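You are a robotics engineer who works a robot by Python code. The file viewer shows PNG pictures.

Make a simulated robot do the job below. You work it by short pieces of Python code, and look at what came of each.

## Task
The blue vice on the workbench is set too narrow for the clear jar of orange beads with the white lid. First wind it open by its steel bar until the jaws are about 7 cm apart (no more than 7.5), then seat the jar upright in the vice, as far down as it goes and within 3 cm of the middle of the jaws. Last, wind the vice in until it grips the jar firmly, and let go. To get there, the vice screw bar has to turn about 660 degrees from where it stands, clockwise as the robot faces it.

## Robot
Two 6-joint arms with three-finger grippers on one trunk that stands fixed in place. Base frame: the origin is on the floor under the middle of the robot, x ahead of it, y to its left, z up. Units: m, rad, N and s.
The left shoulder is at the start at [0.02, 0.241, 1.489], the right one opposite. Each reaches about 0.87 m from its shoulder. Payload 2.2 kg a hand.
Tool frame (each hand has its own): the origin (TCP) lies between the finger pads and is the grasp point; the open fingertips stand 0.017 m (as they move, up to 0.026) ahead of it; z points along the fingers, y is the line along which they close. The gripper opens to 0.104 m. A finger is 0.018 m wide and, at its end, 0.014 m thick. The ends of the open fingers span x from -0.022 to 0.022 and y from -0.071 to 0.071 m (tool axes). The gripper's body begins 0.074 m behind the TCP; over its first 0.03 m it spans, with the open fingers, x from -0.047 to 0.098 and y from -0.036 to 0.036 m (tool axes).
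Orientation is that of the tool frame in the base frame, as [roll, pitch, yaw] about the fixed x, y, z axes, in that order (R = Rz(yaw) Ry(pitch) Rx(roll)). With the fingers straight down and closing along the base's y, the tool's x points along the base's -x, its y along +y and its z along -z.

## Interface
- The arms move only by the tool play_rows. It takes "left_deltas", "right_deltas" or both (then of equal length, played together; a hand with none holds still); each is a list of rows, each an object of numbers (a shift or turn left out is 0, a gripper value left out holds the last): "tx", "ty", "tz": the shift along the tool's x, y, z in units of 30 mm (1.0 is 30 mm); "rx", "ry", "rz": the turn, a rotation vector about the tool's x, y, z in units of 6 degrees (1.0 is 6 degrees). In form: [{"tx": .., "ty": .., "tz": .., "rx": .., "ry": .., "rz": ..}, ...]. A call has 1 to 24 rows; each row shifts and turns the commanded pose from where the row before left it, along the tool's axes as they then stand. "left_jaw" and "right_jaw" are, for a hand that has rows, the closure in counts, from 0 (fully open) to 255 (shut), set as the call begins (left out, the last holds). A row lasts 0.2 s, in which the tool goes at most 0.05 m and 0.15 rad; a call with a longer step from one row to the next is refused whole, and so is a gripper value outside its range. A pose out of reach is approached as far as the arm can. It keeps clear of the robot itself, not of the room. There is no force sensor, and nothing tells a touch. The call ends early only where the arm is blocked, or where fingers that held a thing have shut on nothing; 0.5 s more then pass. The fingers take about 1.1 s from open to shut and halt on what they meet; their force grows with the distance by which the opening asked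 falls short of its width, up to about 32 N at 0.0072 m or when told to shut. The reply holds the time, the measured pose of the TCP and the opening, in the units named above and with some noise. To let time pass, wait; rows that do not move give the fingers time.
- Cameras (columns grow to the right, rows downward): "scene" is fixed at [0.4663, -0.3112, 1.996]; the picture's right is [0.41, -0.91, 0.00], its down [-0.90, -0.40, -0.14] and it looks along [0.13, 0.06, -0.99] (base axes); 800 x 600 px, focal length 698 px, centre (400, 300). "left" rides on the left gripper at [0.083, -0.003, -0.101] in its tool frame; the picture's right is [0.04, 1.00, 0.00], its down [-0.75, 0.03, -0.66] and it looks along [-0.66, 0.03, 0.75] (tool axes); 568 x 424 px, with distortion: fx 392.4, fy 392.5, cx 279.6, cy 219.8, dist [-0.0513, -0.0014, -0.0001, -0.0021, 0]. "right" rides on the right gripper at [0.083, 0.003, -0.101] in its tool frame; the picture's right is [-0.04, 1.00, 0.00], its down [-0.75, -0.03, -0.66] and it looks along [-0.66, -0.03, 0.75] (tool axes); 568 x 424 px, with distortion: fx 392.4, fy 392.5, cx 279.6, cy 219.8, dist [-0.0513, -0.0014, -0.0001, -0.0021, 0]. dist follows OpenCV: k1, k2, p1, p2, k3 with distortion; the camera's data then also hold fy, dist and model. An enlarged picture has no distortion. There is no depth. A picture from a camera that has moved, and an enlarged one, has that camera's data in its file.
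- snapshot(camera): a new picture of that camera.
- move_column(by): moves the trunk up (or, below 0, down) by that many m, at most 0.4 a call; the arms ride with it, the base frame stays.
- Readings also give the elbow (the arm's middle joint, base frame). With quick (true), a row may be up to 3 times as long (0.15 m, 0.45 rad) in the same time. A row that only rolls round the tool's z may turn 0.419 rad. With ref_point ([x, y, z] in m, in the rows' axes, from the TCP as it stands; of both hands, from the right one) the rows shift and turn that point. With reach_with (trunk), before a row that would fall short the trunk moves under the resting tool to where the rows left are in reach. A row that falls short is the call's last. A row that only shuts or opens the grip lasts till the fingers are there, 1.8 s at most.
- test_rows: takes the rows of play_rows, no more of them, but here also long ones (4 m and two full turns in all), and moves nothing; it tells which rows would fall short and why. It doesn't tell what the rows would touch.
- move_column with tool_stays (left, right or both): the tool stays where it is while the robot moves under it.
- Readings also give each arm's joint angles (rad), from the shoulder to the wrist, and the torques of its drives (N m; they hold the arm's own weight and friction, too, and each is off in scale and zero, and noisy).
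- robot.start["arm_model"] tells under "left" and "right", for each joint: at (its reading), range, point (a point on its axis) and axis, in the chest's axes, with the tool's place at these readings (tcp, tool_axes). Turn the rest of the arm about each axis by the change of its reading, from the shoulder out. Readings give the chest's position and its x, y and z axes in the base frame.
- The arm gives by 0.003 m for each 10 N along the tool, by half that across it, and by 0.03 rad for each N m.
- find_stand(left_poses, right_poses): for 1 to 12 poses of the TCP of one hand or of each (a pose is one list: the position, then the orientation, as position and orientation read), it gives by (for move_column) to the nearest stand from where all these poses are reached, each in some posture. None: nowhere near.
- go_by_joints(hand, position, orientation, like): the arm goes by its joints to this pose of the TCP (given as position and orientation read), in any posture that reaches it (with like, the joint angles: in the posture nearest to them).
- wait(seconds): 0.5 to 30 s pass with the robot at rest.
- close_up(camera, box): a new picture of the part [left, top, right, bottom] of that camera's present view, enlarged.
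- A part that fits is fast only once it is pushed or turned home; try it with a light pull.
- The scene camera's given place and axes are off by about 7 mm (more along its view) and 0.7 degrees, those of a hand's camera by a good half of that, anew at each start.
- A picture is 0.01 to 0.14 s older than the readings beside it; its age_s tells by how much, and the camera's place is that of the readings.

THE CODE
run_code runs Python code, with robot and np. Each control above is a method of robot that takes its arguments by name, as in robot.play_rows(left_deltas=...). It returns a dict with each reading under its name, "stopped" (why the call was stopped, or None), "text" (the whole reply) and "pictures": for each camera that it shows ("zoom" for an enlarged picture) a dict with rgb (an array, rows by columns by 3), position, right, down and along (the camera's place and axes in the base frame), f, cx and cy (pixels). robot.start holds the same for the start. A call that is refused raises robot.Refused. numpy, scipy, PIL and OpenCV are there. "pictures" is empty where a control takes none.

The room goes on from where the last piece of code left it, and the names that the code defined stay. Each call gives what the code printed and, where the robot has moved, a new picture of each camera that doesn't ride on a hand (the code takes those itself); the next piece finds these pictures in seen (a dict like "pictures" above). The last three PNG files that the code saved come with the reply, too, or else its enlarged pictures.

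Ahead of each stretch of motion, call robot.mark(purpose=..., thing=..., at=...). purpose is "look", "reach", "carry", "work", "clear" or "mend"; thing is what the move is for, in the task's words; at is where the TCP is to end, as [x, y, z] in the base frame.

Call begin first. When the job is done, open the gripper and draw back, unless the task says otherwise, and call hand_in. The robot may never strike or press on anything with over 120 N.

Request:
begin()

```text
The code runs in /workdir/runs/start0.
time_s: 0.0
left_position: [0.6147, 0.2407, 1.077]
left_orientation: [3.141, -0.001, 3.141]
left_width: 0.1041
left_joint angles: [0.841, 0.0, 0.0, 0.852, 0.0, -1.693, 0.0]
left_joint torques: [22.3, -1.5, 0.96, 7.62, 0.01, 0.4, 0.0]
left_elbow: [0.2945, 0.2441, 1.2825]
right_position: [0.3278, -0.4335, 1.1583]
right_orientation: [3.141, 0.0, 3.141]
right_width: 0.1037
right_joint angles: [-0.126, 1.182, 0.0, 2.108, 1.171, -1.655, 0.496]
right_joint torques: [6.49, 9.91, 0.14, 4.59, 0.25, 0.02, -0.01]
right_elbow: [0.0328, -0.5574, 1.3539]
trunk travel left (down, up): [-0.68, 0.061]
chest position: [0.0, -0.0007, 1.4879]
chest axes: [[1.0, 0.0002, -0.0013], [-0.0002, 1.0, 0.0001], [0.0013, -0.0001, 1.0]]
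at 0 s; pictures: scene
```

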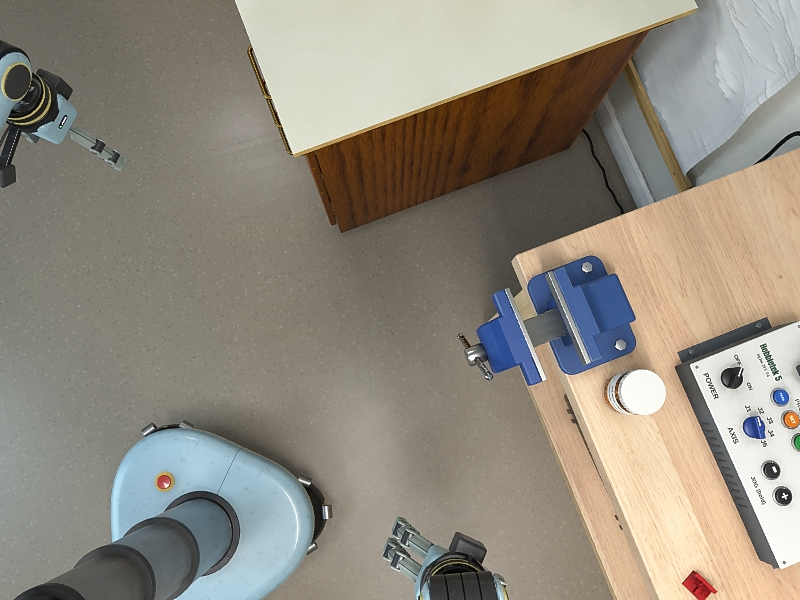

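```python
import json
print({k:v for k,v in robot.start.items() if k not in('pictures','text')})
print({k:v for k,v in robot.start['pictures']['scene'].items() if k!='rgb'})
from PIL import Image
r=robot.close_up(camera='scene',box=[440,230,680,430])
Image.fromarray(r['pictures']['zoom']['rgb']).save('z1.png')
print({k:v for k,v in r['pictures']['zoom'].items() if k!='rgb'}, r['pictures']['zoom']['rgb'].shape)
z1=r['pictures']['zoom']
r=robot.snapshot(camera='right'); Image.fromarray(r['pictures']['right']['rgb']).save('r.png'); R0=r['pictures']['right']
r=robot.snapshot(camera='left'); Image.fromarray(r['pictures']['left']['rgb']).save('l.png')
```

```text
{'stopped': None, 'time_s': 0.0, 'left_position': [0.6147, 0.2407, 1.077], 'left_orientation': [3.141, -0.001, 3.141], 'left_width': 0.1041, 'left_joint angles': [0.841, 0.0, 0.0, 0.852, 0.0, -1.693, 0.0], 'left_joint torques': [22.3, -1.5, 0.96, 7.62, 0.01, 0.4, 0.0], 'left_elbow': [0.2945, 0.2441, 1.2825], 'right_position': [0.3278, -0.4335, 1.1583], 'right_orientation': [3.141, 0.0, 3.141], 'right_width': 0.1037, 'right_joint angles': [-0.126, 1.182, 0.0, 2.108, 1.171, -1.655, 0.496], 'right_joint torques': [6.49, 9.91, 0.14, 4.59, 0.25, 0.02, -0.01], 'right_elbow': [0.0328, -0.5574, 1.3539], 'trunk travel left (down, up)': [-0.68, 0.061], 'chest position': [0.0, -0.0007, 1.4879], 'chest axes': [[1.0, 0.0002, -0.0013], [-0.0002, 1.0, 0.0001], [0.0013, -0.0001, 1.0]], 'arm_model': {'left': {'at': [0.84073, 0.00017, 0.0, 0.85207, 0.00017, -1.6921, 0.00017], 'range': [[-1.15192, 2.96706], [-0.40143, 2.56563], [0.0, 0.0], [0.03491, 2.51327], [-2.86234, 2.86234], [-2.00713, 2.00713], [-3.00197, 3.00197]], 'point': [[0.0195, 0.1704, 0.0002], [0.0195, 0.2414, 0.0002], [0.0962, 0.2414, -0.0684], [0.2956, 0.2414, -0.2059],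 [0.3999, 0.2414, -0.2237], [0.6137, 0.2414, -0.1973], [0.6138, 0.2414, -0.2523]], 'axis': [[0.0, -1.0, 0.0001], [0.6666, 0.0001, 0.7454], [0.0, 0.0, 0.0], [0.0001, -1.0, 0.0001], [-0.9925, -0.0001, -0.1222], [0.0001, -1.0, 0.0002], [-0.0012, 0.0002, 1.0]], 'slides': [False, False, False, False, False, False, False], 'tcp': [0.614, 0.2414, -0.4095], 'tool_axes': [[-1.0, -0.0002, -0.0012], [-0.0002, 1.0, -0.0002], [0.0012, -0.0002, -1.0]]}, 'right': {'at': [-0.12584, 1.18141, 0.0, 2.10818, 1.17059, -1.65492, 0.4948], 'range': [[-1.15192, 2.96706], [-0.40143, 2.56563], [0.0, 0.0], [0.03491, 2.51327], [-2.86234, 2.86234], [-2.00713, 2.00713], [-3.00197, 3.00197]], 'point': [[0.0195, -0.17, 0.0003], [0.0195, -0.241, 0.0003], [0.0146, -0.3363, -0.0385], [0.0333, -0.5585, -0.1328], [0.1364, -0.5347, -0.1359], [0.3253, -0.4327, -0.1176], [0.3253, -0.4327, -0.1726]], 'axis': [[0.0, -1.0, 0.0001], [-0.9921, 0.0, 0.1252], [0.0, 0.0, 0.0], [0.1158, -0.3796, 0.9179], [0.8766, 0.4736, 0.0852], [0.4752, -0.8799, 0.0007], [0.0014, 0.0, -1.0]], 'slides': [False, False, False, False, False, False, False], 'tcp': [0.3256, -0.4327, -0.3297], 'tool_axes': [[-1.0, -0.0004, -0.0014], [-0.0004, 1.0, 0.0], [0.0014, 0.0, -1.0]]}}}
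{'position': array([ 0.4663, -0.3112,  1.996 ]), 'right': array([ 0.4075, -0.9132,  0.    ]), 'down': array([-0.9039, -0.4033, -0.1423]), 'along': array([ 0.13  ,  0.058 , -0.9898]), 'f': 698.0, 'cx': 400.0, 'cy': 300.0, 'age_s': 0.022}
{'position': array([ 0.4663, -0.3112,  1.996 ]), 'right': array([ 0.4075, -0.9132,  0.    ]), 'down': array([-0.9039, -0.4033, -0.1423]), 'along': array([ 0.13  ,  0.058 , -0.9898]), 'f': 2094.0, 'cx': -80.0, 'cy': 210.0, 'age_s': 0.022} (600, 800, 3)
at 0 s; pictures: z1.png, r.png, l.png
```

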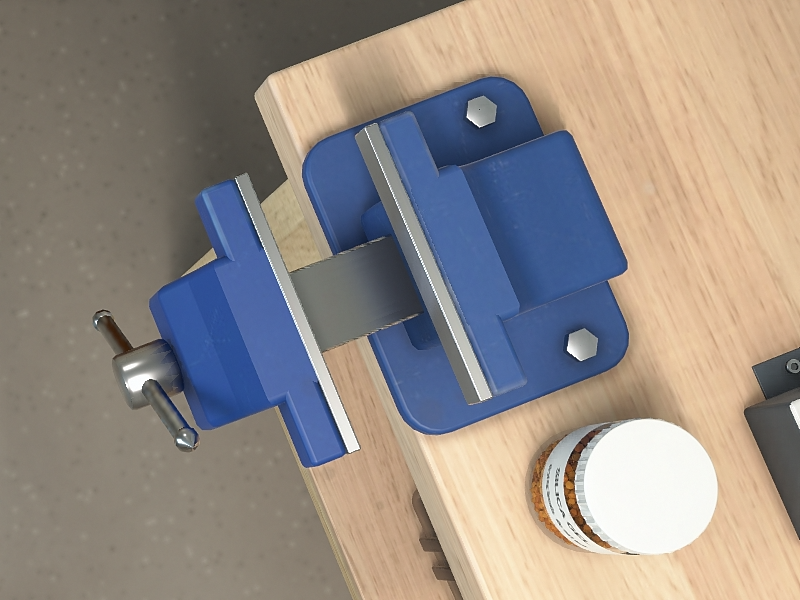

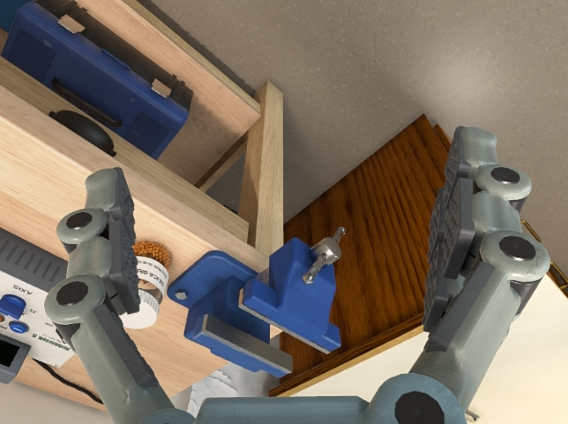

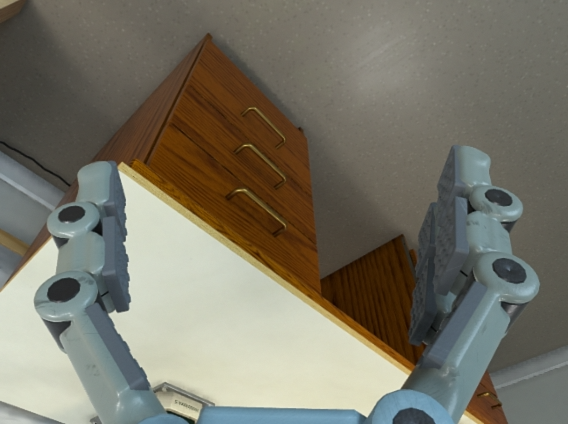

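```python
def zoom(cam,box,name):
    r=robot.close_up(camera=cam,box=box); p=r['pictures']['zoom']
    Image.fromarray(p['rgb']).save(name); return p
def info(p): return {k:(np.round(v,4).tolist() if k!='model' else v) for k,v in p.items() if k!='rgb'}
print(info(R0))
zr=zoom('right',[160,205,370,385],'zr.png'); print(info(zr), zr['rgb'].shape)
zr2=zoom('right',[280,215,375,295],'zr2.png'); print(info(zr2), zr2['rgb'].shape)
zs=zoom('scene',[430,305,563,405],'zs.png'); print(info(zs), zs['rgb'].shape)
```

```text
{'position': [0.2428, -0.4291, 1.2586], 'right': [0.0402, 0.9992, 0.0009], 'down': [0.7541, -0.031, 0.6561], 'along': [0.6556, -0.0258, -0.7547], 'f': 392.4, 'cx': 279.6, 'cy': 219.8, 'fy': 392.5, 'dist': [-0.0513, -0.0014, -0.0001, -0.0021, 0.0], 'model': 'radial', 'age_s': 0.044}
{'position': [0.2428, -0.4291, 1.2586], 'right': [0.0402, 0.9992, 0.0009], 'down': [0.7541, -0.031, 0.6561], 'along': [0.6556, -0.0258, -0.7547], 'f': 906.9, 'cx': 317.6, 'cy': 34.2, 'age_s': 0.044} (421, 568, 3)
{'position': [0.2428, -0.4291, 1.2586], 'right': [0.0402, 0.9992, 0.0009], 'down': [0.7541, -0.031, 0.6561], 'along': [0.6556, -0.0258, -0.7547], 'f': 2053.5, 'cx': 31.5, 'cy': 25.3, 'age_s': 0.044} (421, 568, 3)
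{'position': [0.4663, -0.3112, 1.996], 'right': [0.4075, -0.9132, 0.0], 'down': [-0.9039, -0.4033, -0.1423], 'along': [0.13, 0.058, -0.9898], 'f': 4188.0, 'cx': -179.0, 'cy': -30.0, 'age_s': 0.022} (600, 800, 3)
at 0 s; pictures: zr.png, zr2.png, zs.png
```

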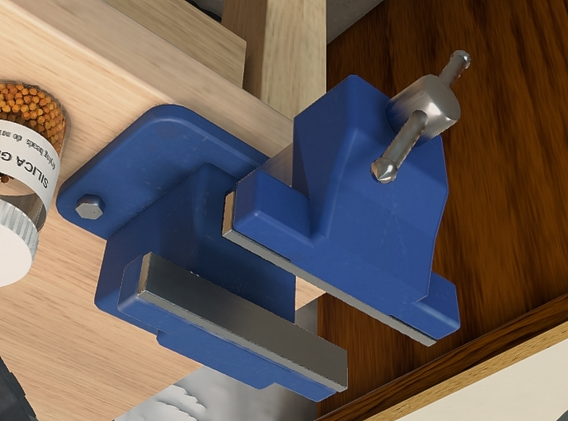

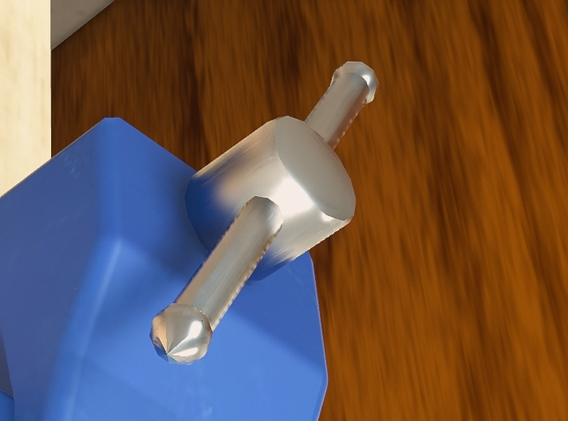

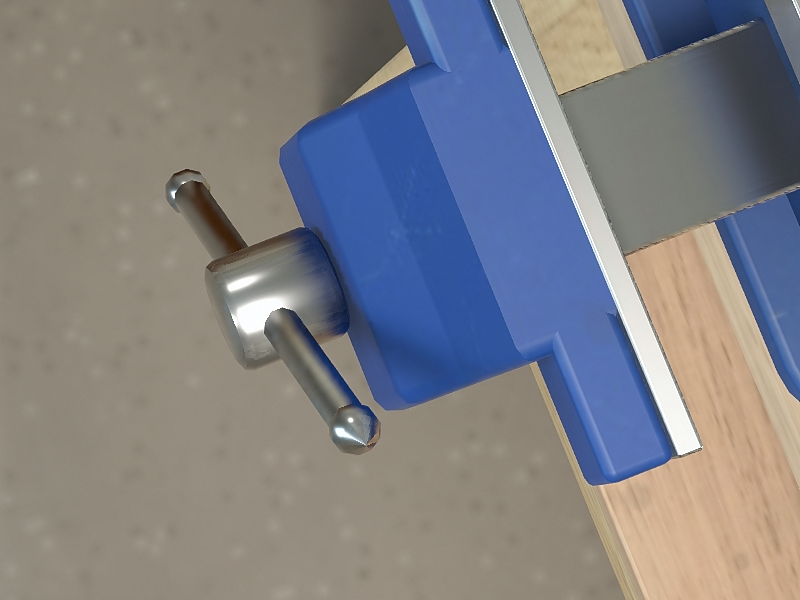

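```python
np.set_printoptions(precision=4,suppress=True)
def ray(p,u,v):
    d=np.array(p['along'])+np.array(p['right'])*(u-p['cx'])/p['f']+np.array(p['down'])*(v-p['cy'])/p['f']
    return np.array(p['position']),d/np.linalg.norm(d)
def tri(*obs):
    A=np.zeros((3,3));b=np.zeros(3);rs=[]
    for p,u,v in obs:
        o,d=ray(p,u,v);M=np.eye(3)-np.outer(d,d);A+=M;b+=M@o;rs.append((o,M))
    x=np.linalg.solve(A,b)
    return x,np.array([np.linalg.norm(M@(x-o)) for o,M in rs])
def proj(p,X):
    d=np.array(X)-np.array(p['position']);z=d@np.array(p['along'])
    return np.array([p['cx']+p['f']*(d@np.array(p['right']))/z,p['cy']+p['f']*(d@np.array(p['down']))/z]).T
def onz(p,u,v,z):
    o,d=ray(p,u,v);return o+d*(z-o[2])/d[2]
P={}
P['ballA']=tri((zs,355,428),(zr2,181,333))
P['ballB']=tri((zs,187,191),(zr2,354,83))
P['hubface']=tri((zs,225,319),(zr2,317,170))
P['bolt']=tri((z1,582,344),(zr,89,210))
P['mj_near']=tri((z1,359,449),(zr,224,235))
P['mj_far']=tri((z1,247,173),(zr,429,346))
P['fj_near']=tri((z1,483,402),(zr,146,290))
P['fj_far']=tri((z1,366,127),(zr,347,388))
P['fj_nearlow']=tri((z1,472,404),(zr,151,253))
P['fj_farlow']=tri((z1,355,135),(zr,347,351))
for k,v in P.items(): print(k,v)
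print(np.linalg.norm(P['ballA'][0]-P['ballB'][0]),(P['ballA'][0]+P['ballB'][0])/2)
zj=zoom('right',[105,230,215,340],'zj.png'); 
zjs=zoom('scene',[570,340,703,440],'zjs.png');
```

```text
ballA (array([ 0.5487, -0.4126,  0.9984]), array([0.0003, 0.0003]))
ballB (array([ 0.5991, -0.3604,  0.8744]), array([0.0008, 0.0008]))
hubface (array([ 0.5656, -0.3787,  0.9384]), array([0.0003, 0.0003]))
bolt (array([ 0.6855, -0.5892,  0.9077]), array([0.0014, 0.0014]))
mj_near (array([ 0.5763, -0.4857,  1.0104]), array([0.0013, 0.0013]))
mj_far (array([ 0.6757, -0.3886,  1.0096]), array([0.0001, 0.0001]))
fj_near (array([ 0.6208, -0.5298,  1.0087]), array([0.0024, 0.0024]))
fj_far (array([ 0.7198, -0.432 ,  1.0085]), array([0.0001, 0.0001]))
fj_nearlow (array([ 0.6211, -0.5302,  0.987 ]), array([0.0023, 0.0023]))
fj_farlow (array([ 0.7196, -0.4314,  0.9864]), array([0.0001, 0.0001]))
0.1437588900153147 [ 0.5739 -0.3865  0.9364]
at 0 s; pictures: zj.png, zjs.png
```

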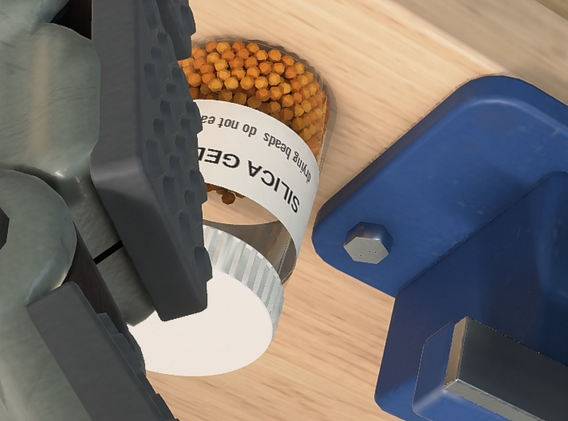

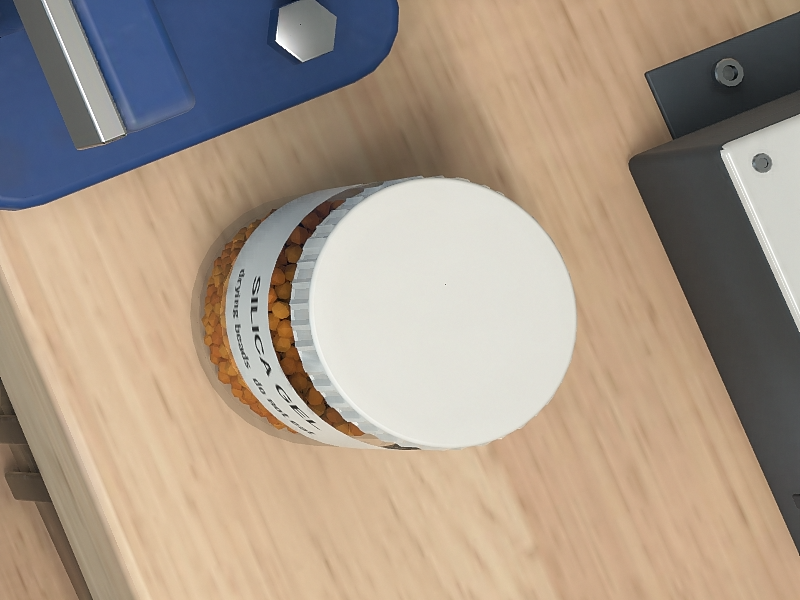

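```python
zg=zoom('scene',[490,265,650,385],'zg.png'); print(info(zg))
zv=zoom('right',[225,235,320,330],'zv.png'); print(info(zv))
zf=zoom('scene',[370,500,503,600],'zf.png'); print(info(zf))
```

```text
{'position': [0.4663, -0.3112, 1.996], 'right': [0.4075, -0.9132, 0.0], 'down': [-0.9039, -0.4033, -0.1423], 'along': [0.13, 0.058, -0.9898], 'f': 3490.0, 'cx': -450.0, 'cy': 175.0, 'age_s': 0.022}
{'position': [0.2428, -0.4291, 1.2586], 'right': [0.0402, 0.9992, 0.0009], 'down': [0.7541, -0.031, 0.6561], 'along': [0.6556, -0.0258, -0.7547], 'f': 1729.2, 'cx': 315.0, 'cy': -67.0, 'age_s': 0.044}
{'position': [0.4663, -0.3112, 1.996], 'right': [0.4075, -0.9132, 0.0], 'down': [-0.9039, -0.4033, -0.1423], 'along': [0.13, 0.058, -0.9898], 'f': 4188.0, 'cx': 181.0, 'cy': -1200.0, 'age_s': 0.022}
at 0 s; pictures: zg.png, zv.png, zf.png
```

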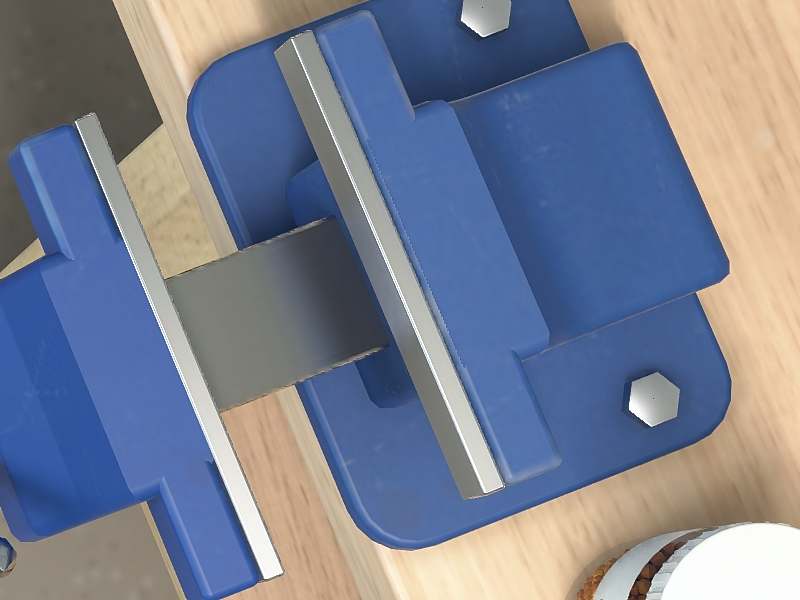

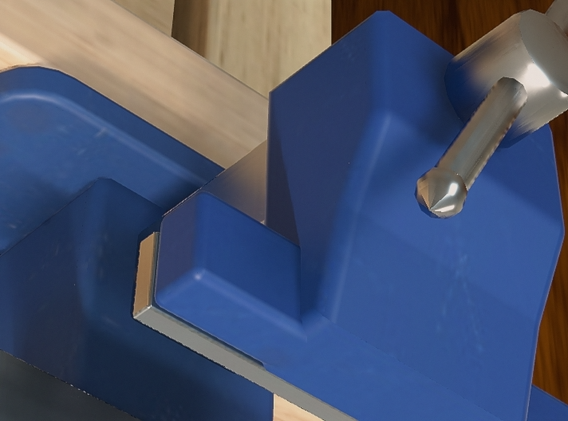

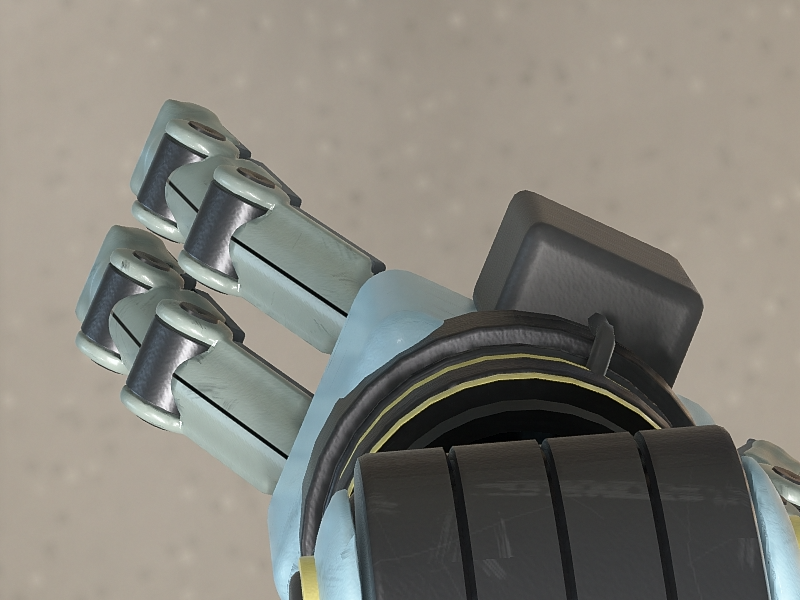

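```python
from scipy.spatial.transform import Rotation as Rot
from scipy.optimize import least_squares
zt=1.0092
m1=onz(zg,94,113,zt);m2=onz(zg,283,572,zt);f1=onz(zg,291,38,zt);f2=onz(zg,484,494,zt)
for d in (m1-m2,f1-f2): print(np.degrees(np.arctan2(d[1],d[0])),np.linalg.norm(d))
d=(m1-m2)+(f1-f2);L=d/np.linalg.norm(d);A=np.array([L[1],-L[0],0]);Z=np.array([0,0,1.])
F0=(f1+f2)/2
print('A',A,'L',L,'F0',F0,'gap',((f1+f2)/2-(m1+m2)/2)@A)
def vf(X): d=np.array(X)-F0; return np.array([d@A,d@L,X[2]])
for k,v in P.items(): print(k,vf(v[0]))
print('front top corner',vf(tri((zs,392,402),(zv,384,115))[0]))
def onplane(p,u,v,n,c):
    o,d=ray(p,u,v);return o+d*((c-o)@n)/(d@n)
for z in (0.94,0.95,0.96): print(z,'slide',vf(onz(zg,167,281,z)),vf(onz(zg,332,216,z)),vf(onz(zg,220,413,z)),vf(onz(zg,387,347,z)))
print('slide side in R', vf(onplane(zv,267,141,L,F0-0.021*L)))
# jar lid
lid_s=[(309,300),(440,178),(577,315),(445,447),(350,405),(538,408),(540,222),(348,215)]
lid_r=[(197,376),(250,362),(273,325),(262,298),(235,280),(150,367)]
def res(x):
    r=[]
    for p,pts in((zjs,lid_s),(zj,lid_r)):
        for u,v in pts: r.append(np.linalg.norm(onz(p,u,v,x[2])[:2]-x[:2])-x[3])
    return r
s=least_squares(res,[0.62,-0.62,0.99,0.032]);print('lid',s.x,s.fun)
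J=s.x.copy()
for z in (0.885,0.89,0.895,0.9):
    print(z,[round(np.linalg.norm(onz(p,u,v,z)[:2]-J[:2]),4) for p,u,v in [(zjs,191,315),(zjs,215,390),(zjs,215,235),(zj,235,36),(zj,300,57)]])
print('bench corner',tri((z1,256,95),(zr,326,153)))
def sil(p,u,v):
    o,d=ray(p,u,v);n=np.cross(d,Z);n/=np.linalg.norm(n);return (J[:3]-o)@n
print('sil',sil(zjs,350,185),sil(zjs,370,448),sil(zjs,440,176),sil(zjs,450,449),sil(zj,318,190),sil(zj,283,300))
```

```text
45.07042788429062 0.13998442052898902
45.17061286790601 0.1400383286042277
A [ 0.7086 -0.7056  0.    ] L [0.7056 0.7086 0.    ] F0 [ 0.6696 -0.4812  1.0092] gap 0.061231867852701946
ballA [-0.1341 -0.0367  0.9984]
ballB [-0.1352  0.0359  0.8744]
hubface [-0.146  -0.0007  0.9384]
bolt [ 0.0874 -0.0653  0.9077]
mj_near [-0.0629 -0.069   1.0104]
mj_far [-0.0611  0.07    1.0096]
fj_near [-0.0004 -0.0688  1.0087]
fj_far [0.0008 0.0703 1.0085]
fj_nearlow [ 0.0002 -0.069   0.987 ]
fj_farlow [0.0002 0.0706 0.9864]
front top corner [-0.1174 -0.0354  0.9617]
0.94 slide [-0.0459  0.0208  0.94  ] [0.0087 0.0211 0.94  ] [-0.0463 -0.0221  0.94  ] [ 0.0087 -0.0218  0.94  ]
0.95 slide [-0.048   0.0204  0.95  ] [0.0061 0.0207 0.95  ] [-0.0484 -0.0221  0.95  ] [ 0.0061 -0.0218  0.95  ]
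0.96 slide [-0.05  0.02  0.96] [0.0036 0.0203 0.96  ] [-0.0505 -0.0221  0.96  ] [ 0.0035 -0.0218  0.96  ]
slide side in R [-0.0543 -0.021   0.9199]
lid [ 0.6207 -0.6252  0.9823  0.0327] [-0.0019 -0.0017  0.0007  0.0004 -0.0007  0.0003  0.     -0.0026  0.0016
  0.002   0.0022  0.0021 -0.0003 -0.002 ]
0.885 [np.float64(0.0314), np.float64(0.0329), np.float64(0.0315), np.float64(0.0267), np.float64(0.03)]
0.89 [np.float64(0.0329), np.float64(0.034), np.float64(0.0326), np.float64(0.0318), np.float64(0.0345)]
0.895 [np.float64(0.0343), np.float64(0.0352), np.float64(0.0337), np.float64(0.0371), np.float64(0.0393)]
0.9 [np.float64(0.0357), np.float64(0.0364), np.float64(0.0348), np.float64(0.0423), np.float64(0.0441)]
bench corner (array([ 0.7689, -0.4182,  0.7896]), array([0.0254, 0.0254]))
sil 0.031512450360936806 -0.03434070386808849 0.030894279209526705 -0.03342066944227343 0.03661170576115921 0.03522789973221381
at 0 s; pictures: none, as the robot has not moved
```

```python
AM=robot.start['arm_model']
def fk(h,q,full=False):
    m=AM[h];R=np.eye(3);t=np.zeros(3);pts=[];axs=[]
    for i in range(7):
        p=np.array(m['point'][i]);a=np.array(m['axis'][i])
        pts.append(R@p+t);axs.append(R@a)
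        if np.linalg.norm(a)<.5: continue
        Ri=Rot.from_rotvec(a/np.linalg.norm(a)*(q[i]-m['at'][i])).as_matrix()
        t=R@(p-Ri@p)+t;R=R@Ri
    P_=R@np.array(m['tcp'])+t;Rt=R@np.array(m['tool_axes']).T
    return (P_,Rt,np.array(pts),np.array(axs)) if full else (P_,Rt)
idx=[0,1,3,4,5,6]
def ik(h,p,R,q0,cz):
    rg=np.array(AM[h]['range'])[idx];p=np.array(p)-np.array([0,-0.0007,cz])
    def f(x):
        q=np.zeros(7);q[idx]=x;P_,Rt=fk(h,q)
        return np.r_[P_-p,0.2*Rot.from_matrix(Rt@R.T).as_rotvec()]
    s=least_squares(f,np.clip(np.array(q0)[idx],rg[:,0]+1e-3,rg[:,1]-1e-3),bounds=(rg[:,0],rg[:,1]))
    q=np.zeros(7);q[idx]=s.x;return q,np.linalg.norm(s.fun)
def frame(z,xh):
    z=np.array(z,float);z/=np.linalg.norm(z);x=np.array(xh,float);x=x-z*(x@z);x/=np.linalg.norm(x);return np.c_[x,np.cross(z,x),z]
def pose(p,R): return list(map(float,p))+list(map(float,Rot.from_matrix(R).as_euler('xyz')))
def V(a,l,z): X=F0+a*A+l*L; X[2]=z; return X
qR=np.array(robot.start['right_joint angles']);qL=np.array(robot.start['left_joint angles'])
H=V(-0.1346,0,0.9366)
def circ(th,r=0.046): return r*(np.cos(np.radians(th))*Z-np.sin(np.radians(th))*L)
for cz in (1.35,1.3,1.25,1.2,1.1):
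  for h,q0 in(('right',qR),('left',qL)):
    Rc=frame(A,-Z)
    print(cz,h)
    q=q0
    for th in (0,90,180,270):
        q,e=ik(h,H-0.012*A+circ(th),Rc,q,cz);print('   ',th,q.round(2),round(e,4))
Rc=frame(A,-Z)
print(robot.find_stand(right_poses=[pose(H-0.012*A+circ(th),Rc) for th in (0,90,180,270)])['text'])
print(robot.find_stand(left_poses=[pose(H-0.012*A+circ(th),Rc) for th in (0,90,180,270)])['text'])
S0=robot.start['pictures']['scene'];L0=robot.snapshot(camera='left')['pictures']['left']
print('cab corner',tri((S0,293,155),(L0,117,164)))
```

```text
1.35 right
    0 [ 0.14 -0.03  0.    1.42 -1.61 -0.79  1.58] 0.0
    90 [ 0.07  0.04  0.    1.36 -1.67 -0.78  1.77] 0.0
    180 [ 0.23 -0.03  0.    1.01 -1.91 -0.85  2.02] 0.0
    270 [ 0.28 -0.09  0.    1.08 -1.84 -0.85  1.85] 0.0
1.35 left
    0 [ 0.85 -0.4   0.    0.08  1.86 -0.89 -2.38] 0.1826
    90 [ 0.76 -0.4   0.    0.09  1.86 -0.91 -2.45] 0.212
    180 [ 0.73 -0.4   0.    0.11  1.88 -0.81 -2.47] 0.1846
    270 [ 0.81 -0.4   0.    0.11  1.9  -0.78 -2.41] 0.1536
1.3 right
    0 [ 0.14 -0.04  0.    1.58 -1.46 -0.79  1.36] 0.0
    90 [ 0.05  0.05  0.    1.55 -1.5  -0.78  1.54] 0.0
    180 [ 0.17 -0.03  0.    1.26 -1.74 -0.8   1.78] 0.0
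    270 [ 0.25 -0.1   0.    1.29 -1.7  -0.81  1.61] 0.0
1.3 left
    0 [ 0.93 -0.4   0.    0.06  1.85 -0.92 -2.32] 0.1864
    90 [ 0.83 -0.4   0.    0.07  1.85 -0.95 -2.4 ] 0.2148
    180 [ 0.79 -0.4   0.    0.1   1.87 -0.85 -2.43] 0.1818
    270 [ 0.88 -0.4   0.    0.09  1.88 -0.82 -2.36] 0.1522
1.25 right
    0 [ 0.16 -0.04  0.    1.72 -1.32 -0.82  1.15] 0.0
    90 [ 0.05  0.06  0.    1.7  -1.34 -0.81  1.32] 0.0
    180 [ 0.14 -0.03  0.    1.45 -1.59 -0.79  1.54] 0.0
    270 [ 0.24 -0.11  0.    1.46 -1.56 -0.8   1.39] 0.0
1.25 left
    0 [ 1.02 -0.4   0.    0.04  1.83 -0.95 -2.25] 0.1923
    90 [ 0.91 -0.4   0.    0.05  1.83 -0.99 -2.34] 0.2203
    180 [ 0.86 -0.4   0.    0.08  1.86 -0.89 -2.37] 0.183
    270 [ 0.95 -0.4   0.    0.07  1.86 -0.85 -2.3 ] 0.1544
1.2 right
    0 [ 0.2  -0.05  0.    1.83 -1.2  -0.87  0.96] 0.0
    90 [ 0.07  0.07  0.    1.84 -1.19 -0.85  1.12] 0.0
    180 [ 0.14 -0.04  0.    1.6  -1.43 -0.8   1.32] 0.0
    270 [ 0.26 -0.13  0.    1.59 -1.43 -0.82  1.19] 0.0
1.2 left
    0 [ 1.1  -0.4   0.    0.03  1.79 -0.97 -2.15] 0.1992
    90 [ 1.   -0.4   0.    0.03  1.81 -1.02 -2.26] 0.2275
    180 [ 0.94 -0.4   0.    0.06  1.85 -0.93 -2.31] 0.1872
    270 [ 1.04 -0.4   0.    0.05  1.84 -0.88 -2.23] 0.1591
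1.1 right
    0 [ 0.34 -0.06  0.    1.98 -1.01 -1.01  0.63] 0.0
    90 [ 0.18  0.08  0.    2.04 -0.96 -1.    0.77] 0.0
    180 [ 0.21 -0.05  0.    1.84 -1.18 -0.88  0.93] 0.0
    270 [ 0.35 -0.15  0.    1.79 -1.21 -0.9   0.82] 0.0
1.1 left
    0 [ 1.29 -0.4   0.    0.03  1.7  -1.   -1.9 ] 0.212
    90 [ 1.18 -0.4   0.    0.03  1.73 -1.06 -2.04] 0.2428
    180 [ 1.12 -0.4   0.    0.03  1.79 -0.98 -2.13] 0.2003
    270 [ 1.22 -0.4   0.    0.03  1.76 -0.92 -2.02] 0.1712
solution.py:74: UserWarning: Gimbal lock detected. Setting third angle to zero since it is not possible to uniquely determine all angles.
by: -0.3
by: None
cab corner (array([0.7953, 0.0496, 0.7751]), array([0.0048, 0.0048]))
at 0 s; pictures: scene
```

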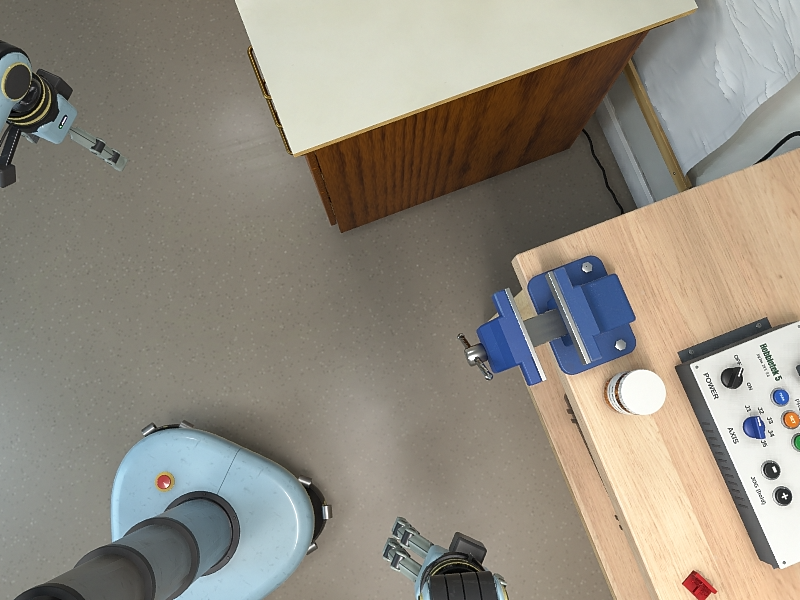

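```python
import warnings; warnings.filterwarnings('ignore')
def tilted(yaw,t):
    y,t=np.radians(yaw),np.radians(t);h=np.array([np.cos(y),np.sin(y),0])
    return frame(h*np.cos(t)-Z*np.sin(t),-Z*np.cos(t)-h*np.sin(t))
for cz in (1.32,1.28,1.22):
    print(cz)
    for nm,p,R in [('jar50',[J[0],J[1],0.965],tilted(-20,50)),('jar55',[J[0],J[1],0.965],tilted(-20,55)),('jar55up',[J[0],J[1],1.11],tilted(-20,55)),('vice55up',V(-.035,0,1.11),tilted(-45,55)),('vice55',V(-.035,0,1.027),tilted(-45,55)),('pre',V(-.195,0.025,0.98),Rc)]:
        q,e=ik('right',p,R,[0.4,0.4,0,1.4,-0.3,-1.2,0.3],cz);print('  ',nm,q.round(2),round(e,4),(fk('right',q,True)[2][3]+[0,0,cz]).round(3))
print(robot.find_stand(right_poses=[pose([J[0],J[1],0.965],tilted(-20,55)),pose([J[0],J[1],1.11],tilted(-20,55)),pose(V(-.035,0,1.11),tilted(-45,55)),pose(V(-.035,0,1.027),tilted(-45,55))]+[pose(H-0.014*A+circ(th,.05),tilted(-45,1)) for th in (0,90,180,270)]+[pose(V(-.195,0.025,0.98),tilted(-45,1))])['text'])
for th in (0,90,180,270): print(th,robot.find_stand(right_poses=[pose(H-0.014*A+circ(th,.05),tilted(-45,1))])['text'])
```

```text
1.32
   jar50 [ 0.61  0.66  0.    0.97  0.54 -0.99 -0.01] 0.0 [ 0.2   -0.453  1.117]
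   jar55 [ 0.7   0.65  0.    0.89  0.51 -1.07 -0.05] 0.0 [ 0.218 -0.448  1.13 ]
   jar55up [ 0.84  0.72  0.    1.09  0.51 -1.4   0.  ] 0.0 [ 0.232 -0.468  1.171]
   vice55up [ 0.84  0.29  0.    1.34 -0.14 -1.69  0.56] 0.0 [ 0.285 -0.34   1.124]
   vice55 [ 0.72  0.28  0.    1.27 -0.15 -1.52  0.62] 0.0 [ 0.261 -0.336  1.094]
   pre [ 0.09 -0.17  0.    1.55 -1.67 -0.79  1.47] 0.0 [ 0.081 -0.182  0.986]
1.28
   jar50 [ 0.63  0.7   0.    1.06  0.54 -1.09  0.02] 0.0 [ 0.199 -0.461  1.086]
   jar55 [ 0.71  0.68  0.    0.98  0.52 -1.17 -0.02] 0.0 [ 0.217 -0.456  1.098]
   jar55up [ 0.92  0.73  0.    1.1   0.49 -1.48 -0.01] 0.0 [ 0.242 -0.469  1.149]
   vice55up [ 0.91  0.29  0.    1.35 -0.15 -1.76  0.53] 0.0 [ 0.298 -0.341  1.104]
   vice55 [ 0.78  0.29  0.    1.31 -0.14 -1.6   0.59] 0.0 [ 0.272 -0.338  1.067]
   pre [ 0.1  -0.19  0.    1.67 -1.57 -0.78  1.29] 0.0 [ 0.082 -0.175  0.948]
1.22
   jar50 [ 0.69  0.74  0.    1.14  0.55 -1.22  0.05] 0.0 [ 0.205 -0.471  1.043]
   jar55 [ 0.77  0.71  0.    1.06  0.52 -1.31  0.  ] 0.0 [ 0.223 -0.465  1.055]
   jar55up [ 1.06  0.72  0.    1.07  0.44 -1.59 -0.04] 0.0 [ 0.26  -0.466  1.119]
   vice55up [ 1.03  0.29  0.    1.33 -0.18 -1.85  0.48] 0.0 [ 0.318 -0.339  1.078]
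   vice55 [ 0.87  0.29  0.    1.34 -0.15 -1.72  0.55] 0.0 [ 0.29  -0.34   1.032]
   pre [ 0.13 -0.22  0.    1.82 -1.42 -0.8   1.04] 0.0 [ 0.093 -0.165  0.892]
by: None
0 by: -0.2
90 by: -0.2
180 by: -0.3
270 by: -0.5
at 0 s; pictures: scene
```

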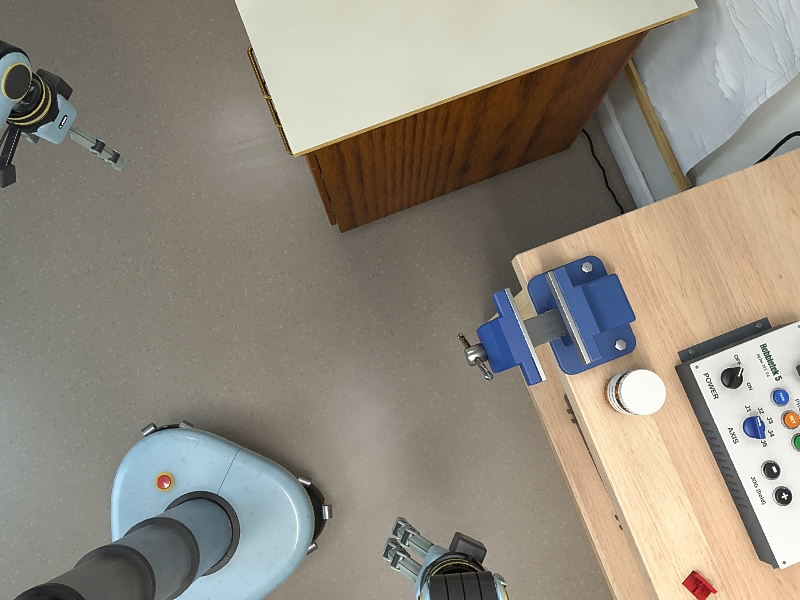

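```python
for yaw in (-45,-40,-36,-32,-28):
    out=[]
    for th in (0,90,180,225,270,315):
        p=H-0.024*A+circ(th,.05)
        q,e=ik('right',p,tilted(yaw,1),[0.1,0,0,1.5,-1.5,-.8,1.4],1.288)
        out.append((th,robot.find_stand(right_poses=[pose(p,tilted(yaw,1))])['by'],round(q[1],2)))
    print(yaw,out)
for nm,p,R in [('jar55',[J[0],J[1],0.965],tilted(-20,55)),('jar55up',[J[0],J[1],1.11],tilted(-20,55)),('vice55up',V(-.035,0,1.11),tilted(-45,55)),('vice55',V(-.035,0,1.027),tilted(-45,55)),('hub',H-0.02*A,tilted(-45,1)),('prehub',H-0.06*A,tilted(-45,1))]:
    print(nm,robot.find_stand(right_poses=[pose(p,R)])['by'])
```

```text
-45 [(0, -0.2, np.float64(-0.07)), (90, -0.2, np.float64(0.04)), (180, -0.3, np.float64(-0.05)), (225, -0.3, np.float64(-0.1)), (270, -0.2, np.float64(-0.13)), (315, -0.2, np.float64(-0.12))]
-40 [(0, -0.2, np.float64(-0.03)), (90, -0.2, np.float64(0.08)), (180, -0.3, np.float64(-0.02)), (225, -0.3, np.float64(-0.08)), (270, -0.2, np.float64(-0.11)), (315, -0.2, np.float64(-0.09))]
-36 [(0, -0.2, np.float64(0.01)), (90, -0.2, np.float64(0.12)), (180, -0.3, np.float64(0.01)), (225, -0.3, np.float64(-0.05)), (270, -0.2, np.float64(-0.08)), (315, -0.2, np.float64(-0.06))]
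-32 [(0, -0.1, np.float64(0.05)), (90, -0.2, np.float64(0.16)), (180, -0.2, np.float64(0.04)), (225, -0.3, np.float64(-0.02)), (270, -0.2, np.float64(-0.05)), (315, -0.2, np.float64(-0.03))]
-28 [(0, -0.1, np.float64(0.09)), (90, -0.2, np.float64(0.2)), (180, -0.2, np.float64(0.07)), (225, -0.2, np.float64(0.01)), (270, -0.2, np.float64(-0.02)), (315, -0.2, np.float64(0.01))]
jar55 -0.4
jar55up -0.2
vice55up -0.2
vice55 -0.3
hub -0.2
prehub -0.2
at 0 s; pictures: scene
```

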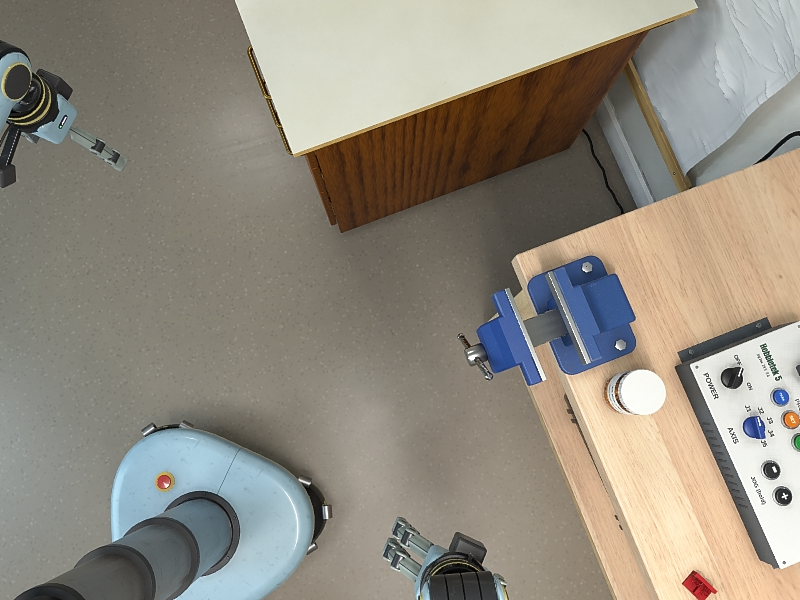

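```python
from scipy.spatial.transform import Slerp
def rows_from(p0,R0_,poses):
    rows=[];p=np.array(p0,float);R=R0_
    for p1,R1 in poses:
        t=R.T@(np.array(p1)-p)/0.03;w=np.degrees(Rot.from_matrix(R.T@R1).as_rotvec())/6
        rows.append(dict(tx=float(t[0]),ty=float(t[1]),tz=float(t[2]),rx=float(w[0]),ry=float(w[1]),rz=float(w[2])));p=np.array(p1,float);R=R1
    return rows
def meas(r): return np.array(r['right_position']),Rot.from_euler('xyz',r['right_orientation']).as_matrix()
p0,Rs=meas(robot.start)
for nm,p,R in [('vice55',V(-.035,0,1.027),tilted(-45,55)),('jar55up',[J[0],J[1],1.11],tilted(-20,55))]+[('c%d+.22'%th,H-0.014*A+circ(th,.05)+0.22*Z,Rc) for th in (0,90,180,270)]+[('jar+.22',[J[0],J[1],0.965+.22],tilted(-20,55)),('viceup+.22',V(-.035,0,1.11+.22),tilted(-45,55))]:
    print(nm,robot.test_rows(right_deltas=rows_from(p0,Rs,[(p,R)]))['text'])
for z in(0.3,0.4,0.5):print(onz(S0,200,533,z))
```

```text
vice55 every row is in reach
jar55up every row is in reach
c0+.22 every row is in reach
c90+.22 every row is in reach
c180+.22 every row is in reach
c270+.22 every row is in reach
jar+.22 every row is in reach
viceup+.22 right hand would fall short: row 1 (row 1: joint 5 at its end (1 is at the shoulder); short by 0.205 m and 0.541 rad; another posture of the arm reaches the last pose; with reach_with the robot looks for a place from which the rows are in reach)
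[-0.0054 -0.0087  0.3   ]
[ 0.0224 -0.0265  0.4   ]
[ 0.0502 -0.0443  0.5   ]
at 0 s; pictures: scene
```

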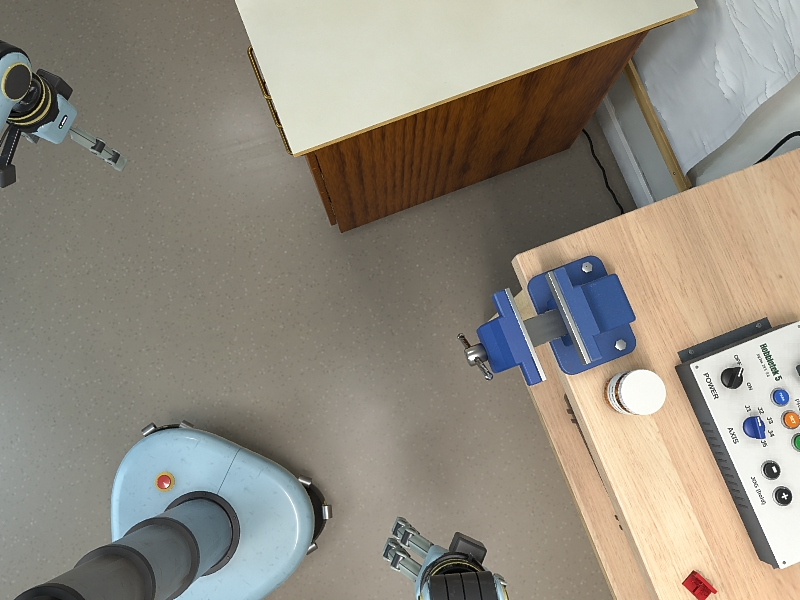

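```python
for dz in (0.2,):
    seq=[(V(-.195,0.025,0.98),Rc)]+[(H-0.024*A+circ(th,.05),Rc) for th in range(-30,361,45)]+[(V(-.2,0,0.98),Rc),(np.array([J[0],J[1],0.965])-0.1*tilted(-20,55)[:,2],tilted(-20,55)),(np.array([J[0],J[1],0.965]),tilted(-20,55)),(np.array([J[0],J[1],1.11]),tilted(-20,55)),(V(-.035,0,1.11),tilted(-45,55)),(V(-.035,0,1.027),tilted(-45,55))]
    print(robot.test_rows(right_deltas=rows_from(p0,Rs,[(p+dz*Z,R) for p,R in seq]))['text'])
```

```text
right hand would fall short: row 1, 11 (row 1: the arm would meet the robot's body; short by 0.025 m and 0.175 rad; another posture of the arm reaches the last pose; with reach_with the robot looks for a place from which the rows are in reach)
at 0 s; pictures: scene
```

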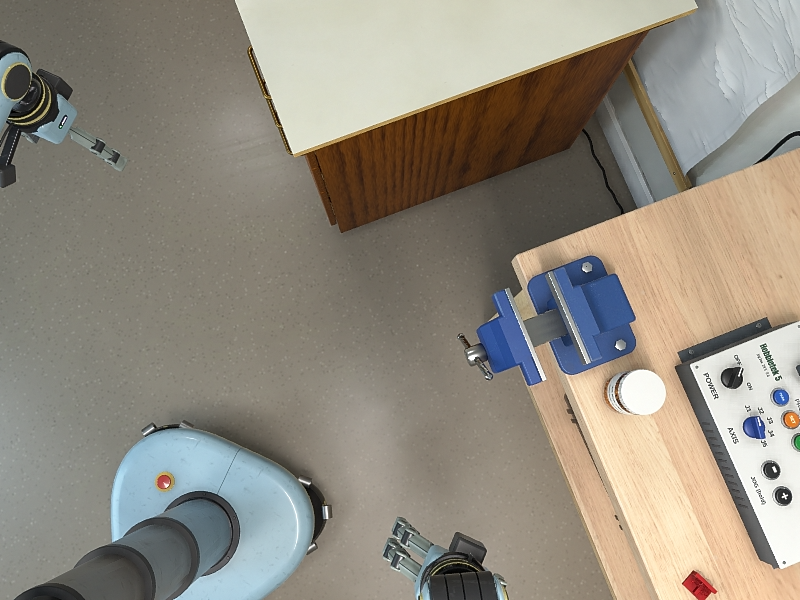

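```python
for dz in (0.2,):
  for yaw in(-40,-38):
   for back in (0.026,0.04,0.055):
    Rk=tilted(yaw,0)
    seq=[(H-0.05*A+circ(120,.05),Rk)]+[(H-back*A+circ(th,.05),Rk) for th in range(150,500,30)]+[(H-0.07*A+circ(120,.05),Rk)]
    print(yaw,back,robot.test_rows(right_deltas=rows_from(p0,Rs,[(p+dz*Z,R) for p,R in seq]))['text'])
```

```text
-40 0.026 every row is in reach
-40 0.04 every row is in reach
-40 0.055 right hand would fall short: row 6, 7 (row 6: the arm would meet the robot's body; short by 0.01 m and 0.0 rad; another posture of the arm reaches the last pose; with reach_with the robot looks for a place from which the rows are in reach)
-38 0.026 every row is in reach
-38 0.04 every row is in reach
-38 0.055 every row is in reach
at 0 s; pictures: scene
```

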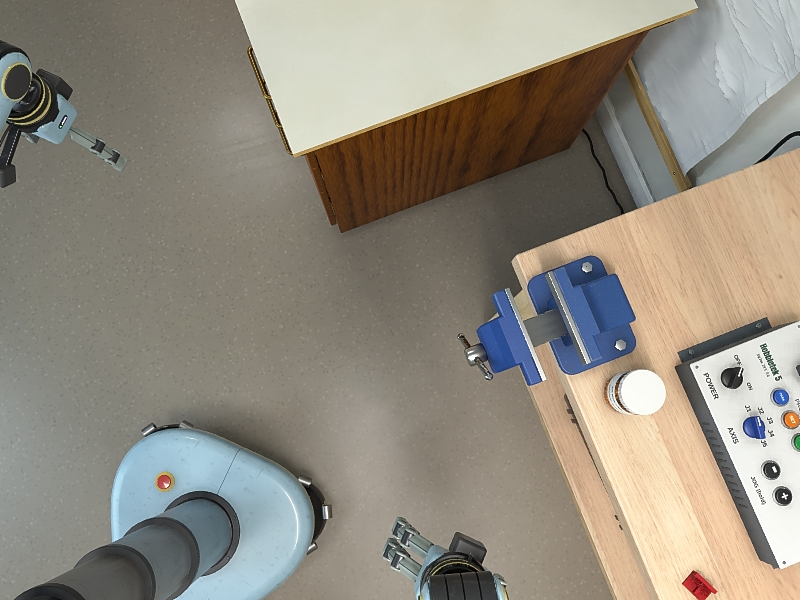

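```python
Rk=tilted(-40,0)
pre=H-0.05*A+circ(120,.05)
robot.mark(purpose='reach',thing='steel bar of the blue vice',at=pre.tolist())
r=robot.move_column(by=-0.2);print(r['text'])
r=robot.snapshot(camera='right');R1=r['pictures']['right'];Image.fromarray(R1['rgb']).save('r.png');last=r
```

```text
time_s: 3.0
left_position: [0.6146, 0.2405, 0.8777]
left_orientation: [3.141, -0.001, 3.141]
left_width: 0.1041
left_joint angles: [0.838, 0.0, 0.0, 0.906, 0.0, -1.719, 0.0]
left_joint torques: [22.21, -1.7, 1.04, 7.29, 0.06, 0.47, -0.03]
left_elbow: [0.2981, 0.2392, 1.0745]
right_position: [0.3257, -0.4334, 0.9593]
right_orientation: [3.141, 0.0, -3.141]
right_width: 0.1037
right_joint angles: [-0.15, 1.255, 0.0, 2.129, 1.211, -1.585, 0.527]
right_joint torques: [6.18, 9.83, 0.01, 3.67, 0.15, -0.01, -0.06]
right_elbow: [0.0377, -0.5674, 1.177]
trunk travel left (down, up): [-0.48, 0.261]
chest position: [0.0054, -0.0, 1.2881]
chest axes: [[0.9997, 0.0, -0.0251], [0.0, 1.0, 0.0001], [0.0251, -0.0001, 0.9997]]
at 3 s; pictures: scene, r.png
```

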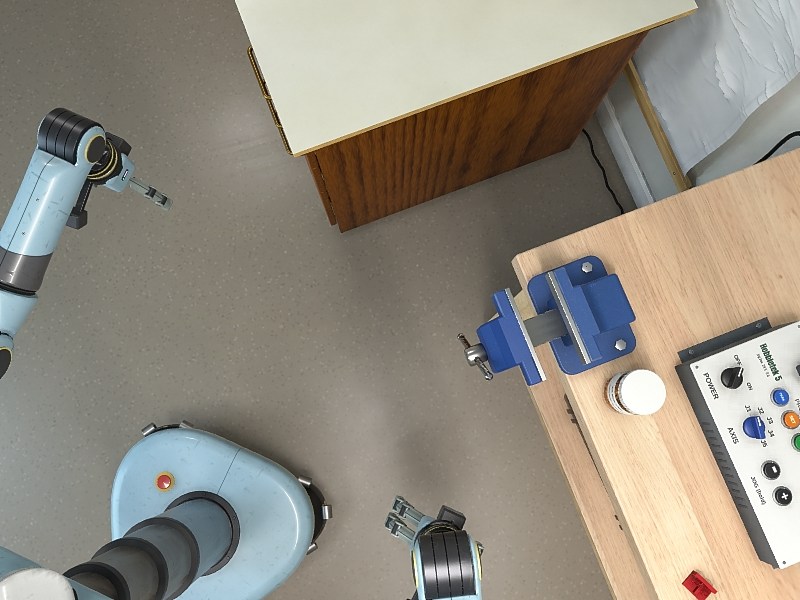

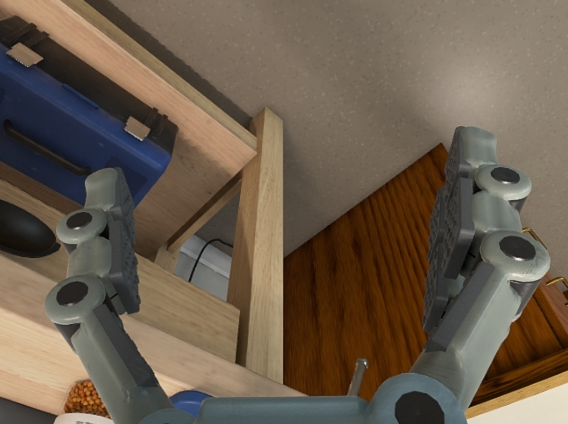

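```python
def ease(n,ramp=0.25):
    t=(np.arange(n)+.5)/n;v=np.minimum(1,np.minimum(t,1-t)/ramp);v=np.sin(v*np.pi/2);return np.cumsum(v)/v.sum()
def line(p0,R0_,p1,R1_,n):
    sl=Slerp([0,1],Rot.from_matrix([R0_,R1_]));return [(p0+(p1-p0)*s,sl(min(s,1)).as_matrix()) for s in ease(n)]
cmd=list(meas(last));LOG=[]
def play(poses,jaw=None,test=True):
    global last
    rows=rows_from(cmd[0],cmd[1],poses)
    if test:
        t=robot.test_rows(right_deltas=rows)['text']
        if 'every row' not in t: print('NOT PLAYED',t);return None
    kw={} if jaw is None else {'right_jaw':jaw}
    r=robot.play_rows(right_deltas=rows,**kw);last=r;LOG.append(r)
    cmd[0],cmd[1]=np.array(poses[-1][0]),poses[-1][1]
    p,R=meas(r)
    print('stopped',r['stopped'],'t',r['time_s'],'vf',vf(p),'err mm',((vf(p)-vf(cmd[0]))*1000).round(1),'rot deg',np.degrees(Rot.from_matrix(cmd[1].T@R).as_rotvec()).round(2),'w',r['right_width'],'\n q',r['right_joint angles'],'tau',r['right_joint torques'])
    return r
r=play(line(cmd[0],cmd[1],pre,Rk,16),jaw=255)
print(r['text'], r['pictures'].keys())
r=robot.snapshot(camera='right');R2=r['pictures']['right'];Image.fromarray(R2['rgb']).save('r.png')
zs2=zoom('scene',[410,305,543,405],'zs.png')
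```

```text
Traceback (most recent call last):
  File "code13", line 6, in <module>
    cmd=list(meas(last));LOG=[]
             ~~~~^^^^^^
  File "code9", line 9, in meas
    def meas(r): return np.array(r['right_position']),Rot.from_euler('xyz',r['right_orientation']).as_matrix()
                                 ~^^^^^^^^^^^^^^^^^^
KeyError: 'right_position'
at 3 s; pictures: none, as the robot has not moved
```

```python
print(last.keys())
cmd=[np.array([0.3257,-0.4334,0.9593]),Rot.from_euler('xyz',[3.141,0,-3.141]).as_matrix()];LOG=[]
def play(poses,jaw=None,test=True):
    global last
    rows=rows_from(cmd[0],cmd[1],poses)
    if test:
        t=robot.test_rows(right_deltas=rows)['text']
        if 'every row' not in t: print('NOT PLAYED',t);return None
    kw={} if jaw is None else {'right_jaw':jaw}
    r=robot.play_rows(right_deltas=rows,**kw);last=r;LOG.append(r)
    cmd[0],cmd[1]=np.array(poses[-1][0]),poses[-1][1]
    p,R=meas(r)
    print('stopped',r['stopped'],'t',r['time_s'],'vf',vf(p),'err mm',((vf(p)-vf(cmd[0]))*1000).round(1),'rot deg',np.degrees(Rot.from_matrix(cmd[1].T@R).as_rotvec()).round(2),'w',r['right_width'],'\n q',r['right_joint angles'],'tau',r['right_joint torques'])
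    return r
r=play(line(cmd[0],cmd[1],pre,Rk,16),jaw=255)
print(r['text'], r['pictures'].keys())
r=robot.snapshot(camera='right');R2=r['pictures']['right'];Image.fromarray(R2['rgb']).save('r.png')
zs2=zoom('scene',[410,305,543,405],'zs.png')
```

```text
dict_keys(['stopped', 'text', 'taken', 'pictures'])
stopped None t 6.6 vf [-0.1844 -0.042   0.9115] err mm [ 0.2  1.3 -0.1] rot deg [-0.18 -0.13 -0.18] w 0.0 
 q [-0.058, 0.01, 0.0, 1.648, -1.569, -0.696, 1.58] tau [8.16, 0.68, -0.05, 13.35, -1.03, 0.03, 0.03]
time_s: 6.6
left_position: [0.6162, 0.2408, 0.8776]
left_orientation: [3.141, -0.001, 3.141]
left_width: 0.1041
left_joint angles: [0.838, 0.0, 0.0, 0.904, 0.0, -1.717, 0.0]
left_joint torques: [22.3, -1.03, 1.22, 7.31, 0.03, 0.42, -0.02]
left_elbow: [0.2981, 0.2392, 1.0745]
right_position: [0.5093, -0.3809, 0.9115]
right_orientation: [-0.945, 1.567, -1.64]
right_width: 0.0
right_joint angles: [-0.058, 0.01, 0.0, 1.648, -1.569, -0.696, 1.58]
right_joint torques: [8.16, 0.68, -0.05, 13.35, -1.03, 0.03, 0.03]
right_elbow: [0.028, -0.2438, 0.9402]
right joints allow a turn about the tool's z of: [1.396, -4.538]
trunk travel left (down, up): [-0.48, 0.261]
chest position: [0.0057, -0.0, 1.2881]
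chest axes: [[0.9997, 0.0, -0.0253], [0.0, 1.0, 0.0001], [0.0253, -0.0001, 0.9997]] dict_keys([])
at 7 s; pictures: scene, r.png, zs.png
```

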